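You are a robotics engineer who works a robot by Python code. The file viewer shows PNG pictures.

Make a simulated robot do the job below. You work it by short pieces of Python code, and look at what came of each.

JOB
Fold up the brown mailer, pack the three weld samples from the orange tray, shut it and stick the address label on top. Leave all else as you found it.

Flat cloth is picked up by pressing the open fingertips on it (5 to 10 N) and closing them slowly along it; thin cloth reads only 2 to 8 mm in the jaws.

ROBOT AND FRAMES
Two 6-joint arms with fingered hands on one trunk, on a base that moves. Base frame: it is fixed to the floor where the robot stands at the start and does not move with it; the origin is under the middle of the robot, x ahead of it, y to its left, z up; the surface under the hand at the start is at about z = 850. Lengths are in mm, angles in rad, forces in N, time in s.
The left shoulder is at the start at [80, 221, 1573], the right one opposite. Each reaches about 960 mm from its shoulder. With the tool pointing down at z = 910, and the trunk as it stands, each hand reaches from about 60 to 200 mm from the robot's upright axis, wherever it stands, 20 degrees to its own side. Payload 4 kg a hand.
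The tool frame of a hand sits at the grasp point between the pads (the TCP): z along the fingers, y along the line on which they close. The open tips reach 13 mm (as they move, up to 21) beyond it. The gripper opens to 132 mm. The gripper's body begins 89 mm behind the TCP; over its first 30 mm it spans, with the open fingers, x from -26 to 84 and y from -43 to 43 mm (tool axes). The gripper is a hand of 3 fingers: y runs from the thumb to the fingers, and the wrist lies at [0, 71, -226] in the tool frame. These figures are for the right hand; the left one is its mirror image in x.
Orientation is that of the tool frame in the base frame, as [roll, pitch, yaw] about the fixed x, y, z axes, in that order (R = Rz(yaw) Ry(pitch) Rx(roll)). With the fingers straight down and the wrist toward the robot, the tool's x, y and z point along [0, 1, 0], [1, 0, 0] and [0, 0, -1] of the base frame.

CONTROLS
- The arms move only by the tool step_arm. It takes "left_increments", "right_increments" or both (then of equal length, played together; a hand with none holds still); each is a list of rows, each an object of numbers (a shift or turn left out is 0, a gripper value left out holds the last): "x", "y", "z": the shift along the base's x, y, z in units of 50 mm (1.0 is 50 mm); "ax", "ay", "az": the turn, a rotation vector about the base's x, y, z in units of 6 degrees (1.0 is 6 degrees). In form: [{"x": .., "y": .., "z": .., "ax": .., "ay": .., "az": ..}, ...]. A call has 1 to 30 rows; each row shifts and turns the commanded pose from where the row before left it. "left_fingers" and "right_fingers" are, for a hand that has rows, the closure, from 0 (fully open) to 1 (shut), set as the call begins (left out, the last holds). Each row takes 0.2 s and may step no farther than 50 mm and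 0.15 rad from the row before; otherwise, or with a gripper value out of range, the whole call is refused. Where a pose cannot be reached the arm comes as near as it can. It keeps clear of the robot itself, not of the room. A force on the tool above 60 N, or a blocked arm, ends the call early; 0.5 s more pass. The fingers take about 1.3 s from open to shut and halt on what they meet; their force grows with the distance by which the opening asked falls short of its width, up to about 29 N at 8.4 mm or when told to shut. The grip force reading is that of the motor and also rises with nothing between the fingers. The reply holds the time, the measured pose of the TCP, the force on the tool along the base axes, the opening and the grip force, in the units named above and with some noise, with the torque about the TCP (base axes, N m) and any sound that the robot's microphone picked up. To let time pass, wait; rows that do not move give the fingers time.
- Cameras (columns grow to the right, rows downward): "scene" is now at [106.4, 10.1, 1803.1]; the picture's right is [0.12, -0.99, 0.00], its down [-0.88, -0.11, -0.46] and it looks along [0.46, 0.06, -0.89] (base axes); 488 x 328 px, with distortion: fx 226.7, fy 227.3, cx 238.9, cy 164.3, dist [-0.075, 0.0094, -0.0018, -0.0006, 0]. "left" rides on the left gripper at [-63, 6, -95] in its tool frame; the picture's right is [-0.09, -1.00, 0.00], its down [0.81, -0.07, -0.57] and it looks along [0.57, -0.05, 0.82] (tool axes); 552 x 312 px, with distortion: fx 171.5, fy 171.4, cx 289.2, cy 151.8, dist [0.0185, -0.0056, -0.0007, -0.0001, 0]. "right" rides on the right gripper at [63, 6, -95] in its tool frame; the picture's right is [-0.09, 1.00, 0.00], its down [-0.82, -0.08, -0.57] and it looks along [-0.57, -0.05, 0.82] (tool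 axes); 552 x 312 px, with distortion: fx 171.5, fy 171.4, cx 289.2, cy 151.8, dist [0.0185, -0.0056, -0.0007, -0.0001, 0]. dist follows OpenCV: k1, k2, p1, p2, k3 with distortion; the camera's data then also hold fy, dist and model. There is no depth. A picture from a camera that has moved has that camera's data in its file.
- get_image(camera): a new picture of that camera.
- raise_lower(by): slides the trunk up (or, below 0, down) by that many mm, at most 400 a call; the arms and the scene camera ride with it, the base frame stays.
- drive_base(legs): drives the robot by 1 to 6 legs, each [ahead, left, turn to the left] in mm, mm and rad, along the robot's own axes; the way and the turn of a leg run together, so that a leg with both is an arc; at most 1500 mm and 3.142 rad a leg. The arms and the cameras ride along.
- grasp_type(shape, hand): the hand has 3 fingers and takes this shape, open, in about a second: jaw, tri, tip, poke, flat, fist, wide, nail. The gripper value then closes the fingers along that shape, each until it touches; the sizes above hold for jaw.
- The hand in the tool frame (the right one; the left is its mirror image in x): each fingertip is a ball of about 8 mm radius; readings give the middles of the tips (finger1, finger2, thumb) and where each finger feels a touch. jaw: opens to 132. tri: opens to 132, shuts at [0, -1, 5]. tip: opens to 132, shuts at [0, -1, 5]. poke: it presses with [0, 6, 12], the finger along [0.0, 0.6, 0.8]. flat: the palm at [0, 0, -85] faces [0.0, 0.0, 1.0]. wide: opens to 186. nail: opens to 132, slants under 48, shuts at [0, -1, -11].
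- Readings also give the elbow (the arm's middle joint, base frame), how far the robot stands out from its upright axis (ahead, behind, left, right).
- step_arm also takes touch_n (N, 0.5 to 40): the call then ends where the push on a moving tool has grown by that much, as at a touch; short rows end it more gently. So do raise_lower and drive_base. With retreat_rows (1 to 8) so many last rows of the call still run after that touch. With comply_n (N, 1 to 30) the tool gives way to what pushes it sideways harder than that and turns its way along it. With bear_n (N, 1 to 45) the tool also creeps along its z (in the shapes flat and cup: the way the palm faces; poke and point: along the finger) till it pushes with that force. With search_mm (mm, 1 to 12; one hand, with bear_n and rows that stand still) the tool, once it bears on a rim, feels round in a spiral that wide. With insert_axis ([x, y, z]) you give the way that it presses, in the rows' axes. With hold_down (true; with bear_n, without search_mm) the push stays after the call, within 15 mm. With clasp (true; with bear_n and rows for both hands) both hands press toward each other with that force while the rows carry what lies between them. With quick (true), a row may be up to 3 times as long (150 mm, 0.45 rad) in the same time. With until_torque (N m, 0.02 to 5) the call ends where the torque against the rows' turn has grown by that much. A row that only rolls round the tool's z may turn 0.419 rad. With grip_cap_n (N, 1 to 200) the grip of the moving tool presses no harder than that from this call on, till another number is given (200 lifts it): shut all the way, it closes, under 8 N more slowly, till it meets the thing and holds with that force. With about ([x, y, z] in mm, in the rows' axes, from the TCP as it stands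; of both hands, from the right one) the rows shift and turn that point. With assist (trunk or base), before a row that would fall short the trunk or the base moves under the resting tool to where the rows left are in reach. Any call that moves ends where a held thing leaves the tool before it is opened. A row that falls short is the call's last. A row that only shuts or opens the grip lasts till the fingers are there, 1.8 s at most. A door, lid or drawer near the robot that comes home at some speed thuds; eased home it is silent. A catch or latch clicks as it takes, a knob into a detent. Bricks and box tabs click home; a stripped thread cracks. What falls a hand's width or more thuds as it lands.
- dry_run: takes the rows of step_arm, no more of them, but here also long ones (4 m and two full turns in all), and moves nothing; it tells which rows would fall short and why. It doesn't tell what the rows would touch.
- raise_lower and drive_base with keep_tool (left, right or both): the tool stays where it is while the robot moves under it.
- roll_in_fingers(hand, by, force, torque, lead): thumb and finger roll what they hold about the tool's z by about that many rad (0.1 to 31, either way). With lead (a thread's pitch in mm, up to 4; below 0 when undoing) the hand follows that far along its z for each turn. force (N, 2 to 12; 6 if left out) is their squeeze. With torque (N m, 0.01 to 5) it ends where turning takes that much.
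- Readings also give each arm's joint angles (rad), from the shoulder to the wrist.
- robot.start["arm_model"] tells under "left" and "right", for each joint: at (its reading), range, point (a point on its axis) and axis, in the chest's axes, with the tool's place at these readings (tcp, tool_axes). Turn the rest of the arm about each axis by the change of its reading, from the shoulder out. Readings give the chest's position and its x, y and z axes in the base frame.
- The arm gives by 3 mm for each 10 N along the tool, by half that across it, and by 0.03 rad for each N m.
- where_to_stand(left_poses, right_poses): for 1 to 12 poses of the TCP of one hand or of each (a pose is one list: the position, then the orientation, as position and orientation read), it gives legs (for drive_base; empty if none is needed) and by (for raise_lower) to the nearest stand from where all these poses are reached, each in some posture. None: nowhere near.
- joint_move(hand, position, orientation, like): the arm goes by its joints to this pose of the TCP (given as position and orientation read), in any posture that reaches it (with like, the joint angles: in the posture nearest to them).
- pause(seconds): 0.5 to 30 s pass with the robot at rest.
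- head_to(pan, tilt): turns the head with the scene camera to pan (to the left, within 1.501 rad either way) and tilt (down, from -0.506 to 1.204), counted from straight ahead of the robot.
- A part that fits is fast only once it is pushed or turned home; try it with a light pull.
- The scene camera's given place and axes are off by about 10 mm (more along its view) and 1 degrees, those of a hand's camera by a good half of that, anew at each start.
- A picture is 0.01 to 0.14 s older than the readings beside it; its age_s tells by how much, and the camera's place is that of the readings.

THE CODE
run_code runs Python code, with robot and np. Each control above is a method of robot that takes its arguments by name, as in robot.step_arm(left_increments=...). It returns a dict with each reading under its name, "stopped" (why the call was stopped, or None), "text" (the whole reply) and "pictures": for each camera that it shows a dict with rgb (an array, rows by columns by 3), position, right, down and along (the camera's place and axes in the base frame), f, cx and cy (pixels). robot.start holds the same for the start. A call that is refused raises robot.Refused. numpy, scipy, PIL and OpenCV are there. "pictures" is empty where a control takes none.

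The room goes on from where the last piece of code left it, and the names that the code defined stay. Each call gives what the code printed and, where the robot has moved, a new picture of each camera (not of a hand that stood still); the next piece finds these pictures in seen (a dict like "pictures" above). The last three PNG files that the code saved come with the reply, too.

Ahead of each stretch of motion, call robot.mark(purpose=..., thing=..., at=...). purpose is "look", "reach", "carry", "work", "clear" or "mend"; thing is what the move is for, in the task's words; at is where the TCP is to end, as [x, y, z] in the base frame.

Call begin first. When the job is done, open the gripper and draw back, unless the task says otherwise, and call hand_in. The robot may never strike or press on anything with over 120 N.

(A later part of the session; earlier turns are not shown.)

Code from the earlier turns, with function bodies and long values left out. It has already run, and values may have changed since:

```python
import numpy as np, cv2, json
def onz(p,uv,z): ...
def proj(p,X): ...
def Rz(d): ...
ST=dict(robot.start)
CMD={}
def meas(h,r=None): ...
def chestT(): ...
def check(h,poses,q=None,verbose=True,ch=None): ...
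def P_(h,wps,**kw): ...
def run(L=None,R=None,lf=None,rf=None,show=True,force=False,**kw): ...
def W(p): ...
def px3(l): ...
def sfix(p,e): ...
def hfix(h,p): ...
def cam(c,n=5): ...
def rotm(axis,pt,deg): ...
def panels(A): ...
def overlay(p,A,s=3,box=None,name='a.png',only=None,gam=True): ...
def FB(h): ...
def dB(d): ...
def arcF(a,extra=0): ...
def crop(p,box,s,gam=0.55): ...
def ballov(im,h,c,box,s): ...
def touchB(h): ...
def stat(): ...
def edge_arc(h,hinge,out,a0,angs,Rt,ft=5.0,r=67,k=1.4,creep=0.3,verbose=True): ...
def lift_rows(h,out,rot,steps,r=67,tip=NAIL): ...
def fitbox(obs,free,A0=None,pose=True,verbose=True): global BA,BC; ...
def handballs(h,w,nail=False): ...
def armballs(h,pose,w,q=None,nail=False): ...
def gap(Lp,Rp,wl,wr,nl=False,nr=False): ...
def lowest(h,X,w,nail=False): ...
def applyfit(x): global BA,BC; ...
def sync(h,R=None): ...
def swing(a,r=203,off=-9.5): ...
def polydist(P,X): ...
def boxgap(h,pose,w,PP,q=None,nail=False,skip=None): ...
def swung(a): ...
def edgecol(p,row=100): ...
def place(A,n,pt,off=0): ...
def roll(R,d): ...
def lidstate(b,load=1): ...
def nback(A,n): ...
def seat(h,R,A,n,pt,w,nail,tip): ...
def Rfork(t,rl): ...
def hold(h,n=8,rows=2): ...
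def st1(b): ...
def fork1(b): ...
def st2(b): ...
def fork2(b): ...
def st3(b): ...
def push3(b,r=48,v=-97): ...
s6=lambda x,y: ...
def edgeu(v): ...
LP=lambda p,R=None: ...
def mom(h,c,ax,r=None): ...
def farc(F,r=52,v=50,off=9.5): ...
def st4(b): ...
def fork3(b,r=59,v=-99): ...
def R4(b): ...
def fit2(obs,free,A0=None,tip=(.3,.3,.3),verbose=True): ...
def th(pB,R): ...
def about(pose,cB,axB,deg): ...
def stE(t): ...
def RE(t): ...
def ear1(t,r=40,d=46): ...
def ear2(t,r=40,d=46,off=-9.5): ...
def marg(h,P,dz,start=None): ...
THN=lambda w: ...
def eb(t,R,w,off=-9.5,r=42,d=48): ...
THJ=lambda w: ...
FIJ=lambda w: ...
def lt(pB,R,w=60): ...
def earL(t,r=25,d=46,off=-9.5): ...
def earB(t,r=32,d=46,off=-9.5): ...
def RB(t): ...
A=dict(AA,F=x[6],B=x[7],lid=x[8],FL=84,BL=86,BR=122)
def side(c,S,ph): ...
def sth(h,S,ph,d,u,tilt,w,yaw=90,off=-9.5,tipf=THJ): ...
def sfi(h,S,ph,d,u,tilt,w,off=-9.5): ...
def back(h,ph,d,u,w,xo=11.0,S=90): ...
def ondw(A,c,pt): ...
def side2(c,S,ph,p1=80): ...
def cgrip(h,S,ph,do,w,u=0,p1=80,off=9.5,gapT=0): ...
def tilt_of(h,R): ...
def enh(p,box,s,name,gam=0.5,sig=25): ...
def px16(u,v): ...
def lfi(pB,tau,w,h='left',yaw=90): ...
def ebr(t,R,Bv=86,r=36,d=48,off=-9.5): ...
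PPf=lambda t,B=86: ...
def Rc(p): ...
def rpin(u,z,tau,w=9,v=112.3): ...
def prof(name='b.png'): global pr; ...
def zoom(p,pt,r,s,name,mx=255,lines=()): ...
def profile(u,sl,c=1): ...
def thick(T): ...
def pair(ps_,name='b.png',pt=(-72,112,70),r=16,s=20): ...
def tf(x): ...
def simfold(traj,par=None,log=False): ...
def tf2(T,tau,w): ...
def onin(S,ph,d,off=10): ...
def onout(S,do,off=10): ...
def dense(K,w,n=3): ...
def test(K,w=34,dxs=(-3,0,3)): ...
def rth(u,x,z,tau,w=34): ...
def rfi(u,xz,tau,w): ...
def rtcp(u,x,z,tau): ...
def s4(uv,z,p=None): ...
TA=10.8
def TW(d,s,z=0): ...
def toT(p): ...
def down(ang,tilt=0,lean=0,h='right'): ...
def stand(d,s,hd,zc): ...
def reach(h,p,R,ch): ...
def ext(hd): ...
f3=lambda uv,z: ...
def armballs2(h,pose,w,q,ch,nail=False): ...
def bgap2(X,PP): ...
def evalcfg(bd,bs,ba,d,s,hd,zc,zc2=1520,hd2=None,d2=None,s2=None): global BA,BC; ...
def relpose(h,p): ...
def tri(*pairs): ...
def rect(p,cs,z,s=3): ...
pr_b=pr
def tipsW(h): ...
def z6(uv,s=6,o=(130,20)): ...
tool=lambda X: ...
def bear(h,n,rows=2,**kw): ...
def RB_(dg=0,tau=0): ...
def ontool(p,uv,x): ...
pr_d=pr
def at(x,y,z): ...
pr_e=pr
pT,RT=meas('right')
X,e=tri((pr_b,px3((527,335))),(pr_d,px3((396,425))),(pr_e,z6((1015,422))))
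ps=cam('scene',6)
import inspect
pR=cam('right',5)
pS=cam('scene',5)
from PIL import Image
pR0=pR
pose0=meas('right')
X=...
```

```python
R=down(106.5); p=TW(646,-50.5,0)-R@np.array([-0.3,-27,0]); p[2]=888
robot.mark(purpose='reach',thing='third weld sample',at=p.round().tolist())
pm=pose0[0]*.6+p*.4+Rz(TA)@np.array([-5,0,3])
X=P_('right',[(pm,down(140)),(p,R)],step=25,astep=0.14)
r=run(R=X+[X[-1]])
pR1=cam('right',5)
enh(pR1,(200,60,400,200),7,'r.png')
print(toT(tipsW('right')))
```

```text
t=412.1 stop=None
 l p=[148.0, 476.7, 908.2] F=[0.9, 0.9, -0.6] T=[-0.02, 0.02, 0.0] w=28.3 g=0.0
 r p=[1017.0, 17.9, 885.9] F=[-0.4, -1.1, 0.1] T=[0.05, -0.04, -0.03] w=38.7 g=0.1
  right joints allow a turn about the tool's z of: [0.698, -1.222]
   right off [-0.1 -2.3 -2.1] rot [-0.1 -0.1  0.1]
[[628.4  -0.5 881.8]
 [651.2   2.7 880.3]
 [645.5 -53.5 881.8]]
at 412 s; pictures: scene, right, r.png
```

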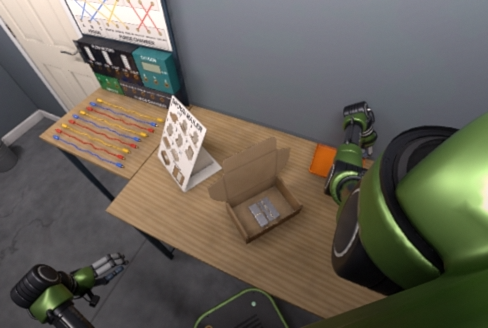

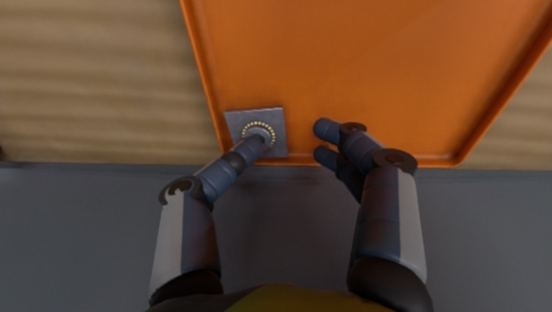

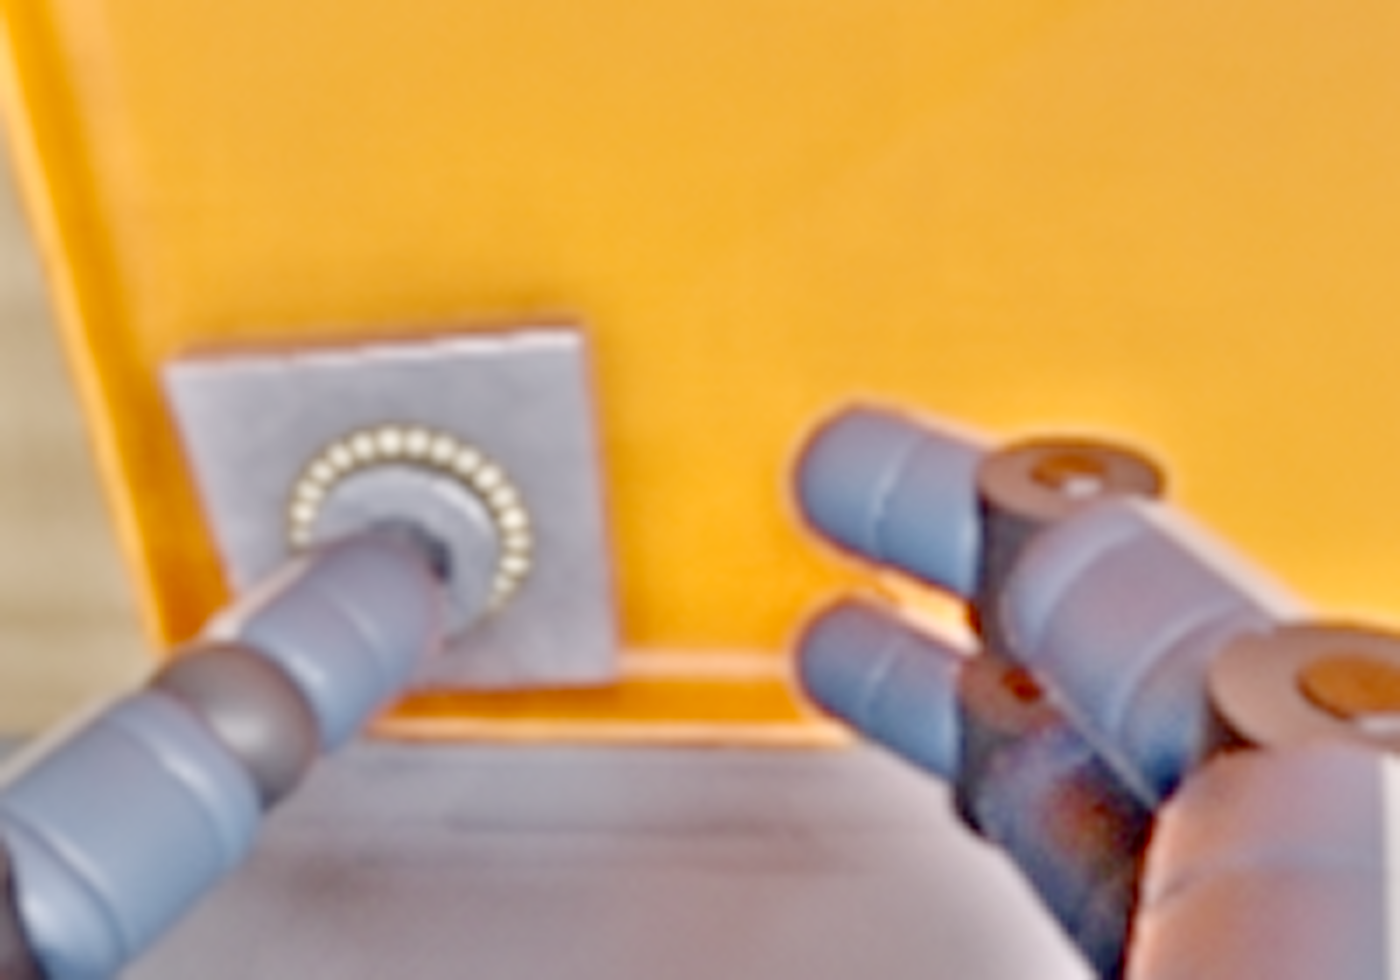

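```python
px=z6([[163,365],[583,328],[618,680]],7,(200,60))
for z in (859,861): print(z,toT(onz(pR1,px,z)).round(1).tolist())
for z in (864,867): print(z,toT(onz(pR1,z6([[400,560]],7,(200,60)),z)).round(1))
print('thumb px',(proj(pR1,tipsW('right'))-(200,60)+0.43)*7)
# triangulate corners with the earlier picture
for a,b in (((899,272),(163,365)),((869,462),(618,680))):
    X_,e=tri((pR0,(np.array([a])+.5)/3-.5),(pR1,z6([b],7,(200,60)))); print(toT(X_),e)
```

```text
859 [[624.3, -77.7, 859.0], [618.9, -29.0, 859.0], [668.8, -24.7, 859.0]]
861 [[623.4, -76.9, 861.0], [618.1, -28.9, 861.0], [667.3, -24.7, 861.0]]
864 [[647.  -51.7 864. ]]
867 [[645.2 -51.  867. ]]
thumb px [[852.7 504.9]
 [854.3 673.5]
 [355.5 632.2]]
[622.4 -76.4 862.5] [0.4, 0.4]
[665.8 -25.  861.7] [0.8, 0.8]
at 412 s; pictures: none, as the robot has not moved
```

```python
p,R=CMD['right']; e=p+Rz(TA)@np.array([0,1.5,-15])
robot.mark(purpose='reach',thing='third weld sample',at=e.round().tolist())
X=P_('right',[(p+Rz(TA)@np.array([0,1.5,-4]),R),(e,R)],step=3)
r=run(R=X,touch_n=1.8)
print(toT(tipsW('right')),ST.get('right_touch'))
pR2=cam('right',3); enh(pR2,(200,60,400,200),7,'r.png')
```

```text
t=413.4 stop=stopped in row 4 (right hand): the force on the tool changed by as much as was asked; the commanded pose now lies on the row's line, as far along as the tool got
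 l p=[147.9, 475.2, 908.2] F=[-0.3, -1.1, 0.1] T=[0.03, 0.01, 0.0] w=28.3 g=0.0
 r p=[1015.9, 19.4, 881.5] F=[-0.3, -0.4, 1.5] T=[-0.08, 0.01, 0.0] w=38.8 g=0.0
  right_touch: [None, None, [4.6, -30.8, 14.2]]
  right joints allow a turn about the tool's z of: [0.524, -1.222]
  stopped in row 4 (right hand): the force on the tool changed by as much as was asked; the commanded pose now lies on the row's line, as far along as the tool got
   right off [-0.9 -2.3  8.5] rot [-0.3  0.1  0.3]
[[627.6   1.2 877.4]
 [650.3   4.3 875.7]
 [644.8 -51.8 877.5]] [None, None, [4.6, -30.8, 14.2]]
at 413 s; pictures: scene, right, r.png
```

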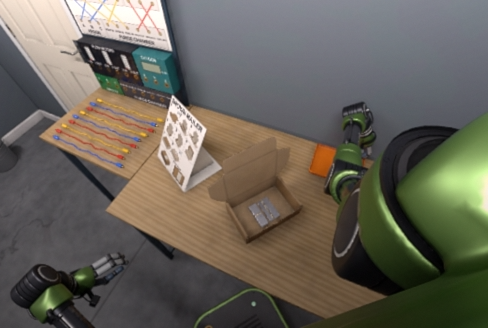

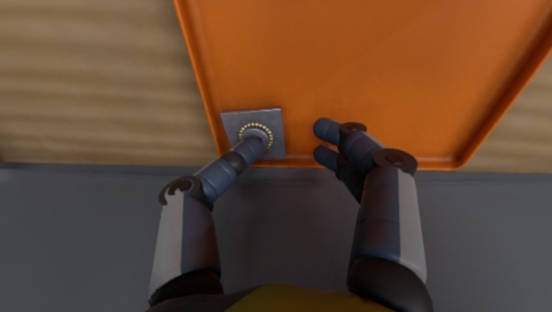

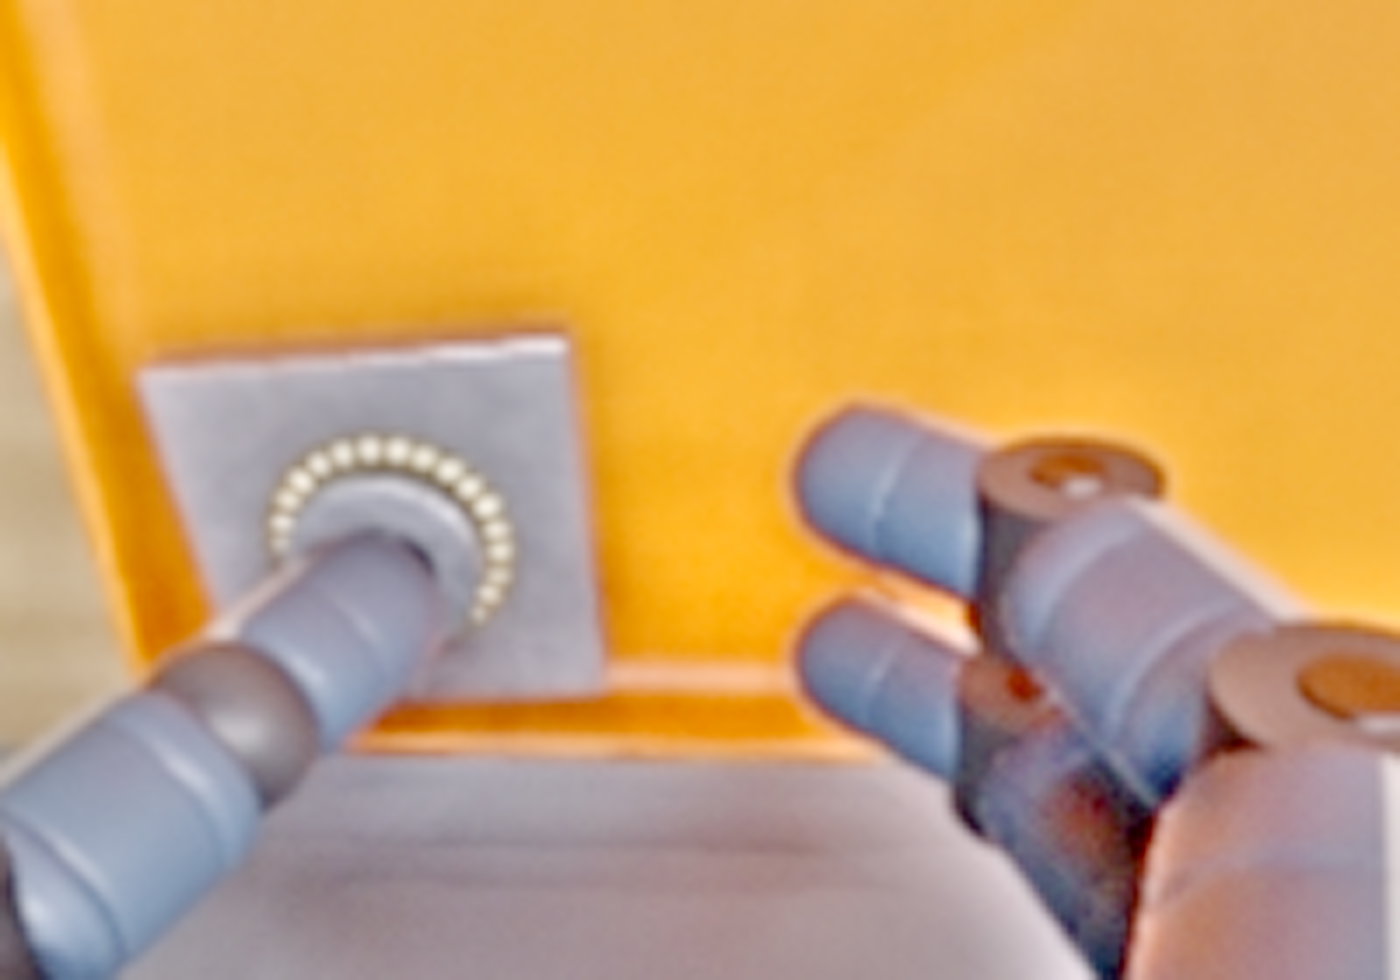

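```python
p,R=CMD['right']; e=p+Rz(TA)@np.array([-10,23,0])
robot.mark(purpose='work',thing='third weld sample',at=e.round().tolist())
X=[(p,R)]*2+P_('right',[(e,R)],step=5)+[(e,R)]
r=run(R=X,bear_n=3)
print(toT(tipsW('right')),ST.get('right_touch'))
pR3=cam('right',5); enh(pR3,(200,60,400,200),7,'r.png')
```

```text
t=415.5 stop=None
 l p=[147.5, 475.1, 908.3] F=[0.0, -0.4, -0.2] T=[0.04, 0.01, -0.01] w=28.3 g=0.1
 r p=[1003.2, 39.9, 878.4] F=[0.8, -1.0, 3.0] T=[-0.09, -0.03, 0.03] w=39.7 g=0.1
  right_touch: [None, None, [-0.3, -29.4, 13.4]]
  right joints allow a turn about the tool's z of: [0.698, -1.222]
   right off [ 1.4 -0.2 -3.1] rot [ 0.  -0.1 -0. ]
[[619.   23.7 874.3]
 [641.7  26.9 872.7]
 [636.2 -29.3 874.4]] [None, None, [-0.3, -29.4, 13.4]]
at 416 s; pictures: scene, right, r.png
```

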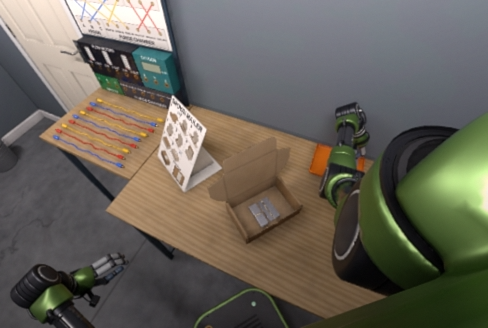

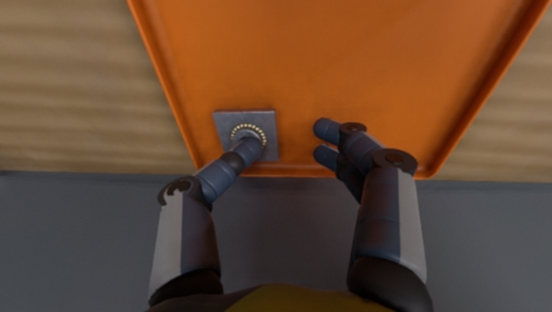

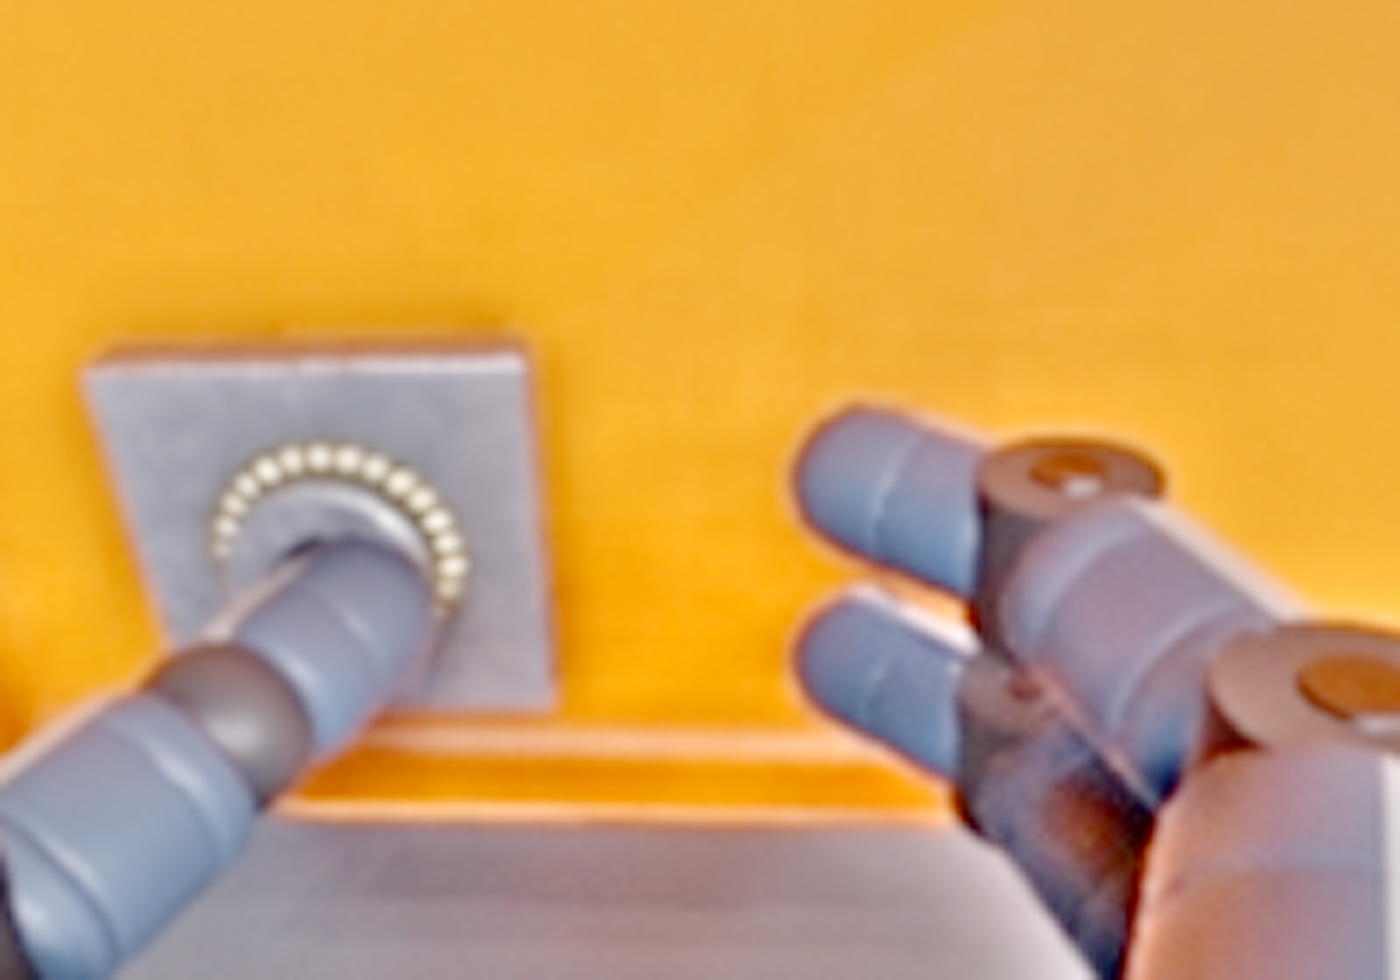

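```python
px=z6([[82,373],[527,352],[556,708]],7,(200,60))
Cn=toT(onz(pR3,px,861.5)); print(Cn.round(1), (Cn[0]+Cn[2])/2, np.degrees(np.arctan2(*(Cn[1]-Cn[0])[[1,0]])),np.degrees(np.arctan2(*(Cn[2]-Cn[1])[[1,0]])),np.linalg.norm(Cn[1]-Cn[0]),np.linalg.norm(Cn[2]-Cn[1]))
im=cv2.resize(pR3['rgb'][60:200,130:330],None,fx=7,fy=7,interpolation=cv2.INTER_CUBIC)
for d in range(560,680,10):
    for s in (-83.4,):
        uv=(proj(pR3,TW(d,s,864.5))[0]-(130,60)+.43)*7; cv2.circle(im,tuple(int(x) for x in uv),3,(0,255,0),-1)
Image.fromarray(im).save('r.png')
```

```text
[[613.4 -59.3 861.5]
 [609.8 -10.8 861.5]
 [658.4  -8.7 861.5]] [635.9 -34.  861.5] 94.22487678321164 2.432957685504113 48.64077788033215 48.559068385287205
at 416 s; pictures: r.png
```

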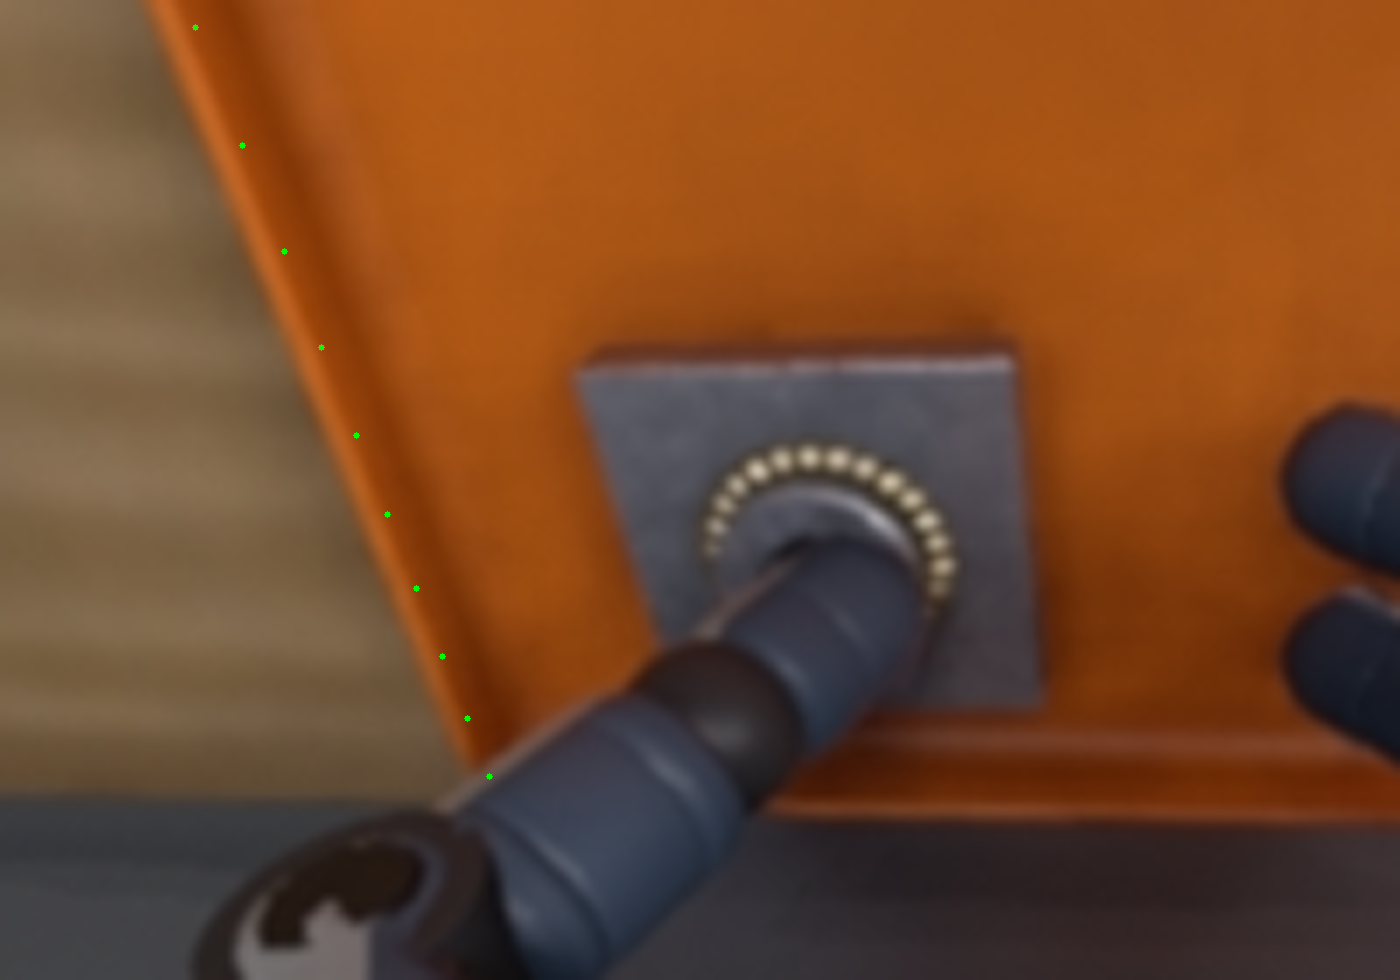

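```python
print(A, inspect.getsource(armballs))
c0,C0=chestT()
for dz in (0,100):
  ch=(c0+[0,0,dz],C0)
  for v in (70,-76):
    out=[]
    for yaw in list(range(45,106,10))+list(range(205,266,10)):
        R=down(yaw); q,m=reach('right',W((-2,v,19)),R,ch); out.append((yaw,round(m,2)))
    print(dz,v,out)
```

```text
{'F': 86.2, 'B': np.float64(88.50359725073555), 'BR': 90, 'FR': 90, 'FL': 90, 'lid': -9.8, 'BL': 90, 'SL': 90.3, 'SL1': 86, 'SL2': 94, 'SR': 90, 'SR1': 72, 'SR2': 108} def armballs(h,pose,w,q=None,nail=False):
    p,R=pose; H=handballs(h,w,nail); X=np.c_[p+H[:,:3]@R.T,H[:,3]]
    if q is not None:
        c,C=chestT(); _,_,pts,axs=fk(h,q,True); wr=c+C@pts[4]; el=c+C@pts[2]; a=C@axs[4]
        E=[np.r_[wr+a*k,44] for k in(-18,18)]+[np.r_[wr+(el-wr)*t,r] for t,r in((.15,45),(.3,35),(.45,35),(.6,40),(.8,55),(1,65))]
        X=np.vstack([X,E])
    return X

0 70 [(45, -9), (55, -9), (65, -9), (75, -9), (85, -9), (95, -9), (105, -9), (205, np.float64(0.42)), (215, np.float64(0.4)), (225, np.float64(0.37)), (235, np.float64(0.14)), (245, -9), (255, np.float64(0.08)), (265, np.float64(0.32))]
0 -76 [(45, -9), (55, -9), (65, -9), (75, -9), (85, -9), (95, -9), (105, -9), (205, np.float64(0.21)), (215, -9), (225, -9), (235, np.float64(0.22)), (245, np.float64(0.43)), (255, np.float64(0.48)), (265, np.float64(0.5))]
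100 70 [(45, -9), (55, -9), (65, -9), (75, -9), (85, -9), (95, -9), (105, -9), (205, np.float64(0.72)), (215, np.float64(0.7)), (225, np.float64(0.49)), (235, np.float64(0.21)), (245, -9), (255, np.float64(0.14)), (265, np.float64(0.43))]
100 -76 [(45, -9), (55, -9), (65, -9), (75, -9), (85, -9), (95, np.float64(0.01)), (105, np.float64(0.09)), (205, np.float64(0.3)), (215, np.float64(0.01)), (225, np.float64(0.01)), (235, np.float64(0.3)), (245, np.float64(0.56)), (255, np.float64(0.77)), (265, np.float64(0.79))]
at 416 s; pictures: none, as the robot has not moved
```

```python
PP=panels(dict(A,SR1=86,SR2=94))
PPk={k:PP[k] for k in ('F','B','lid','SL2','SL1','DL')}
for yaw in (222,228,233):
  for v in (66,70):
    for u in (-8,0):
        R=down(yaw); p=W((u,v,19)); q,m=reach('right',p,R,chestT())
        print(yaw,v,u,round(m,2),boxgap('right',(p,R),58,PPk,q))
for yaw in (238,245):
  for v in (-72,-76):
        R=down(yaw); p=W((-2,v,19)); q,m=reach('right',p,R,chestT())
        print(yaw,v,round(m,2),np.round(q,2),boxgap('right',(p,R),58,{k:PP[k] for k in ('F','B','lid','SR2','SR1','DR')},q))
```

```text
222 66 -8 0.38 {'F': 9, 'B': 23, 'lid': 24, 'SL2': 0, 'SL1': 0, 'DL': 56}
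222 66 0 0.4 {'F': 17, 'B': 15, 'lid': 16, 'SL2': 0, 'SL1': 0, 'DL': 52}
222 70 -8 0.38 {'F': 9, 'B': 23, 'lid': 24, 'SL2': -3, 'SL1': -3, 'DL': 53}
222 70 0 0.4 {'F': 17, 'B': 15, 'lid': 16, 'SL2': -3, 'SL1': -3, 'DL': 49}
228 66 -8 0.29 {'F': 9, 'B': 22, 'lid': 22, 'SL2': 4, 'SL1': 4, 'DL': 51}
228 66 0 0.28 {'F': 16, 'B': 14, 'lid': 14, 'SL2': 4, 'SL1': 4, 'DL': 47}
228 70 -8 0.31 {'F': 9, 'B': 22, 'lid': 22, 'SL2': 0, 'SL1': 0, 'DL': 48}
228 70 0 0.3 {'F': 16, 'B': 14, 'lid': 14, 'SL2': 0, 'SL1': 0, 'DL': 44}
233 66 -8 0.17 {'F': 8, 'B': 20, 'lid': 21, 'SL2': 7, 'SL1': 8, 'DL': 47}
233 66 0 0.17 {'F': 16, 'B': 12, 'lid': 13, 'SL2': 7, 'SL1': 8, 'DL': 43}
233 70 -8 0.19 {'F': 8, 'B': 20, 'lid': 21, 'SL2': 3, 'SL1': 4, 'DL': 44}
233 70 0 0.18 {'F': 16, 'B': 12, 'lid': 13, 'SL2': 3, 'SL1': 4, 'DL': 39}
238 -72 0.27 [ 0.5 -0.3  2.1  0.3 -1.2  2.7] {'F': 15, 'B': 14, 'lid': 14, 'SR2': 17, 'SR1': 18, 'DR': 25}
238 -76 0.28 [ 0.5 -0.3  2.1  0.3 -1.2  2.7] {'F': 15, 'B': 14, 'lid': 14, 'SR2': 13, 'SR1': 14, 'DR': 23}
245 -72 0.42 [ 0.5 -0.3  2.1  0.4 -1.2  2.6] {'F': 16, 'B': 13, 'lid': 14, 'SR2': 12, 'SR1': 12, 'DR': 29}
245 -76 0.43 [ 0.5 -0.3  2.1  0.4 -1.2  2.6] {'F': 16, 'B': 13, 'lid': 14, 'SR2': 8, 'SR1': 8, 'DR': 26}
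at 416 s; pictures: none, as the robot has not moved
```

```python
p,R=CMD['right']; R=down(104.5)
e=TW(635.5,-32,869)
robot.mark(purpose='reach',thing='third weld sample',at=e.round().tolist())
X=P_('right',[(p+[0,0,6],CMD['right'][1])],n=1)+[(TW(633,-18,886),R)]
r=run(R=X,show=False)
X=P_('right',[(TW(635.5,-32,885),R)],n=2)+[(TW(635.5,-32,878),R)]
r=run(R=X,rf=1-59/132)
print(toT(tipsW('right')))
pR4=cam('right',3); enh(pR4,(170,60,370,200),7,'r.png')
```

```text
t=418.4 stop=None
 l p=[147.7, 475.2, 908.3] F=[-0.3, -0.1, -0.6] T=[-0.01, -0.04, 0.0] w=28.3 g=0.0
 r p=[1010.4, 9.9, 878.6] F=[0.0, 0.5, 0.2] T=[0.01, -0.01, 0.0] w=58.3 g=0.1
  right joints allow a turn about the tool's z of: [0.698, -1.222]
   right off [-0.8 -0.7  0.6] rot [ 0.1 -0.2 -0.2]
[[620.5   2.4 873.7]
 [644.2   4.9 873.5]
 [637.3 -69.9 874.2]]
at 418 s; pictures: scene, right, r.png
```

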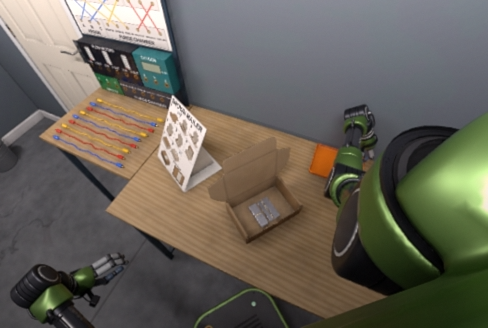

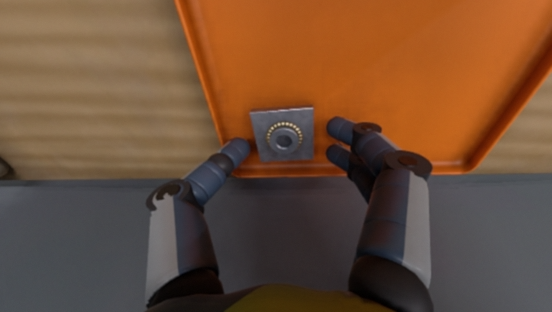

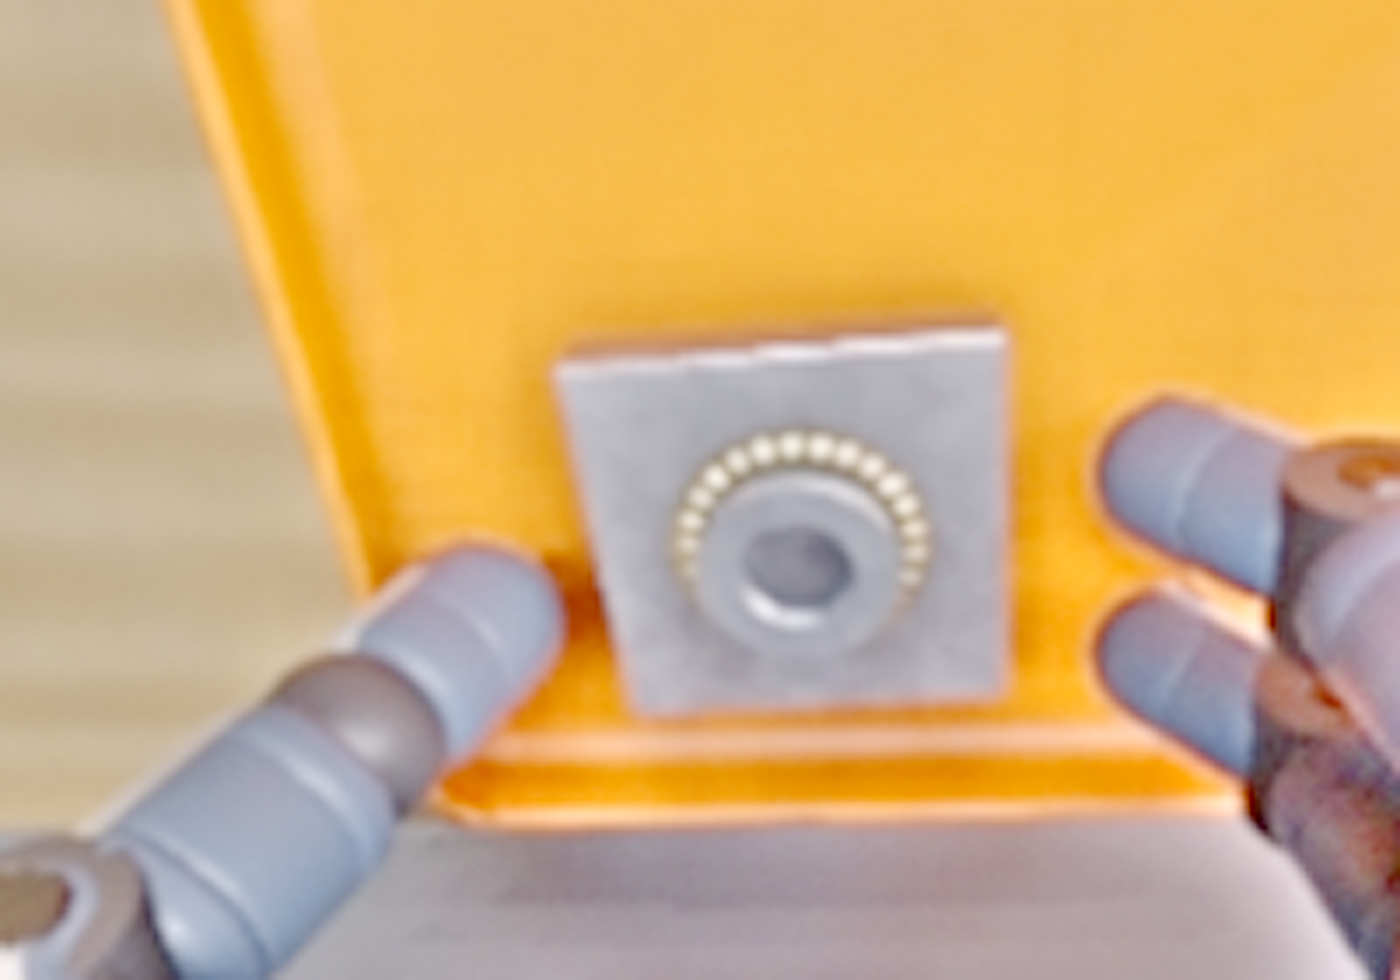

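```python
p,R=CMD['right']
X=P_('right',[(TW(636,-32,865),R)],step=3)
r=run(R=X,touch_n=2.5); print(toT(tipsW('right')))
if meas('right')[0][2]<871:
    robot.mark(purpose='reach',thing='third weld sample',at=meas('right')[0].round().tolist())
    sync('right',R)
    r=run(R=[CMD['right']],rf=1,grip_cap_n=10); print(toT(tipsW('right')))
pR4=cam('right',3); enh(pR4,(170,60,370,200),7,'r.png')
```

```text
t=420.1 stop=stopped in row 5 (right hand): the force on the tool changed by as much as was asked; the commanded pose now lies on the row's line, as far along as the tool got
 l p=[147.7, 475.2, 908.2] F=[-0.3, -0.6, 0.2] T=[-0.02, -0.02, 0.0] w=28.3 g=0.1
 r p=[1010.6, 11.2, 869.3] F=[-0.5, -0.2, 0.8] T=[0.0, 0.0, -0.02] w=58.7 g=0.0
  right_touch: [None, [-8.6, 37.4, 14.7], [2.9, -42.3, 14.0]]
  right joints allow a turn about the tool's z of: [0.524, -1.222]
  stopped in row 5 (right hand): the force on the tool changed by as much as was asked; the commanded pose now lies on the row's line, as far along as the tool got
   right off [-1.1  0.5  4.3] rot [ 0.3 -0.2 -0.2]
[[620.9   3.7 864.5]
 [644.6   6.1 864.3]
 [637.8 -68.6 864.9]]
t=421.0 stop=None
 l p=[147.5, 475.3, 908.2] F=[-1.3, -0.4, 0.1] T=[-0.01, -0.02, -0.01] w=28.3 g=0.2
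 r p=[1010.4, 11.7, 868.7] F=[-1.2, 1.3, 1.1] T=[0.02, 0.01, -0.02] w=46.5 g=0.1
  left_mean force: [-0.13, -0.05, -0.31]
  right_mean force: [0.12, -0.2, 1.3]
  right_touch: [[12.4, 24.3, 10.1], [-9.3, 25.5, 11.1], [2.2, -29.7, 8.5]]
  right joints allow a turn about the tool's z of: [0.524, -1.222]
   right off [-0.2  0.5 -0.6] rot [ 0.1 -0.2 -0.2]
[[621.5  -3.  864.5]
 [645.6  -1.6 863.7]
 [636.9 -65.9 863.9]]
at 421 s; pictures: scene, right, r.png
```

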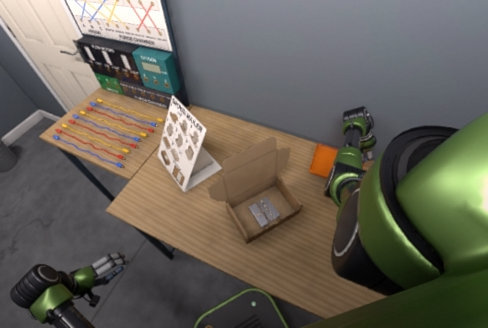

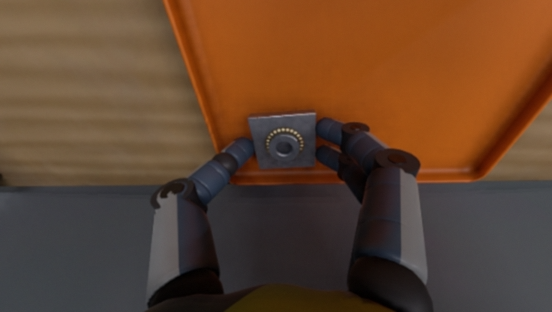

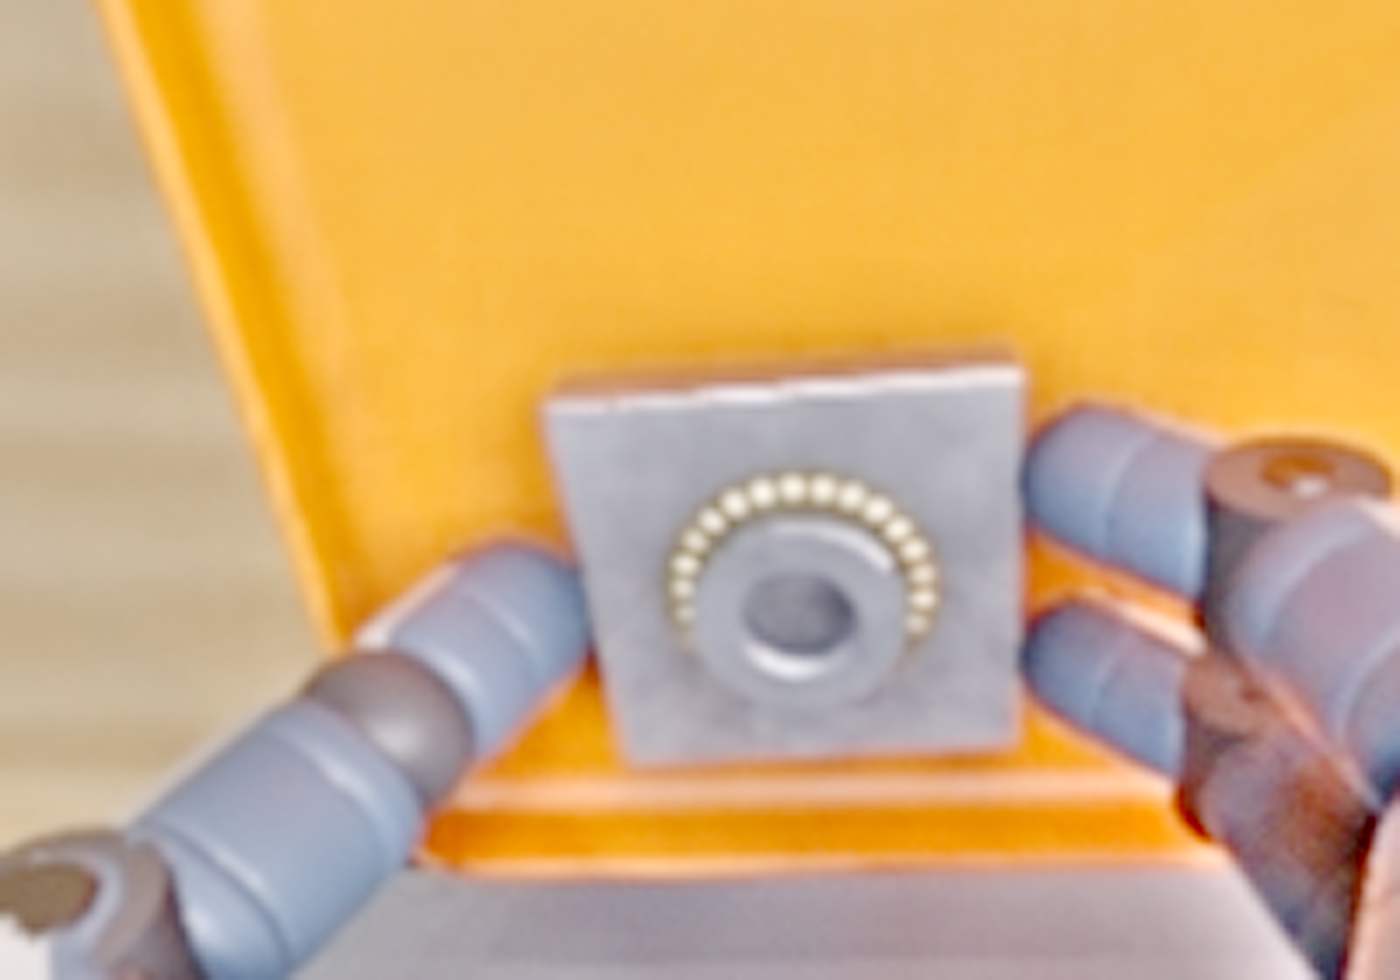

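```python
p,R=CMD['right']
robot.mark(purpose='carry',thing='third weld sample',at=W((-2,68,19)).round().tolist())
X=[(p,R)]+P_('right',[(p+[0,0,6],R)],n=2)+[(p+[0,0,14],R),(p+[-3,0,24],R)]
r=run(R=X); print(toT(tipsW('right')))
pR5=cam('right',3); enh(pR5,(170,60,370,200),7,'r.png')
```

```text
t=422.7 stop=None
 l p=[147.7, 475.2, 908.3] F=[0.2, -0.2, -0.2] T=[-0.01, 0.03, -0.02] w=28.3 g=0.1
 r p=[1007.3, 13.3, 891.5] F=[-0.1, -0.5, -0.3] T=[0.03, 0.0, -0.02] w=16.2 g=0.1
  right joints allow a turn about the tool's z of: [0.873, -1.222]
   right off [-0.3  2.1 -1.8] rot [ 0.1 -0.2 -0.2]
[[619.5 -14.9 885. ]
 [643.3 -14.1 885.4]
 [632.3 -48.2 886.9]]
at 423 s; pictures: scene, right, r.png
```

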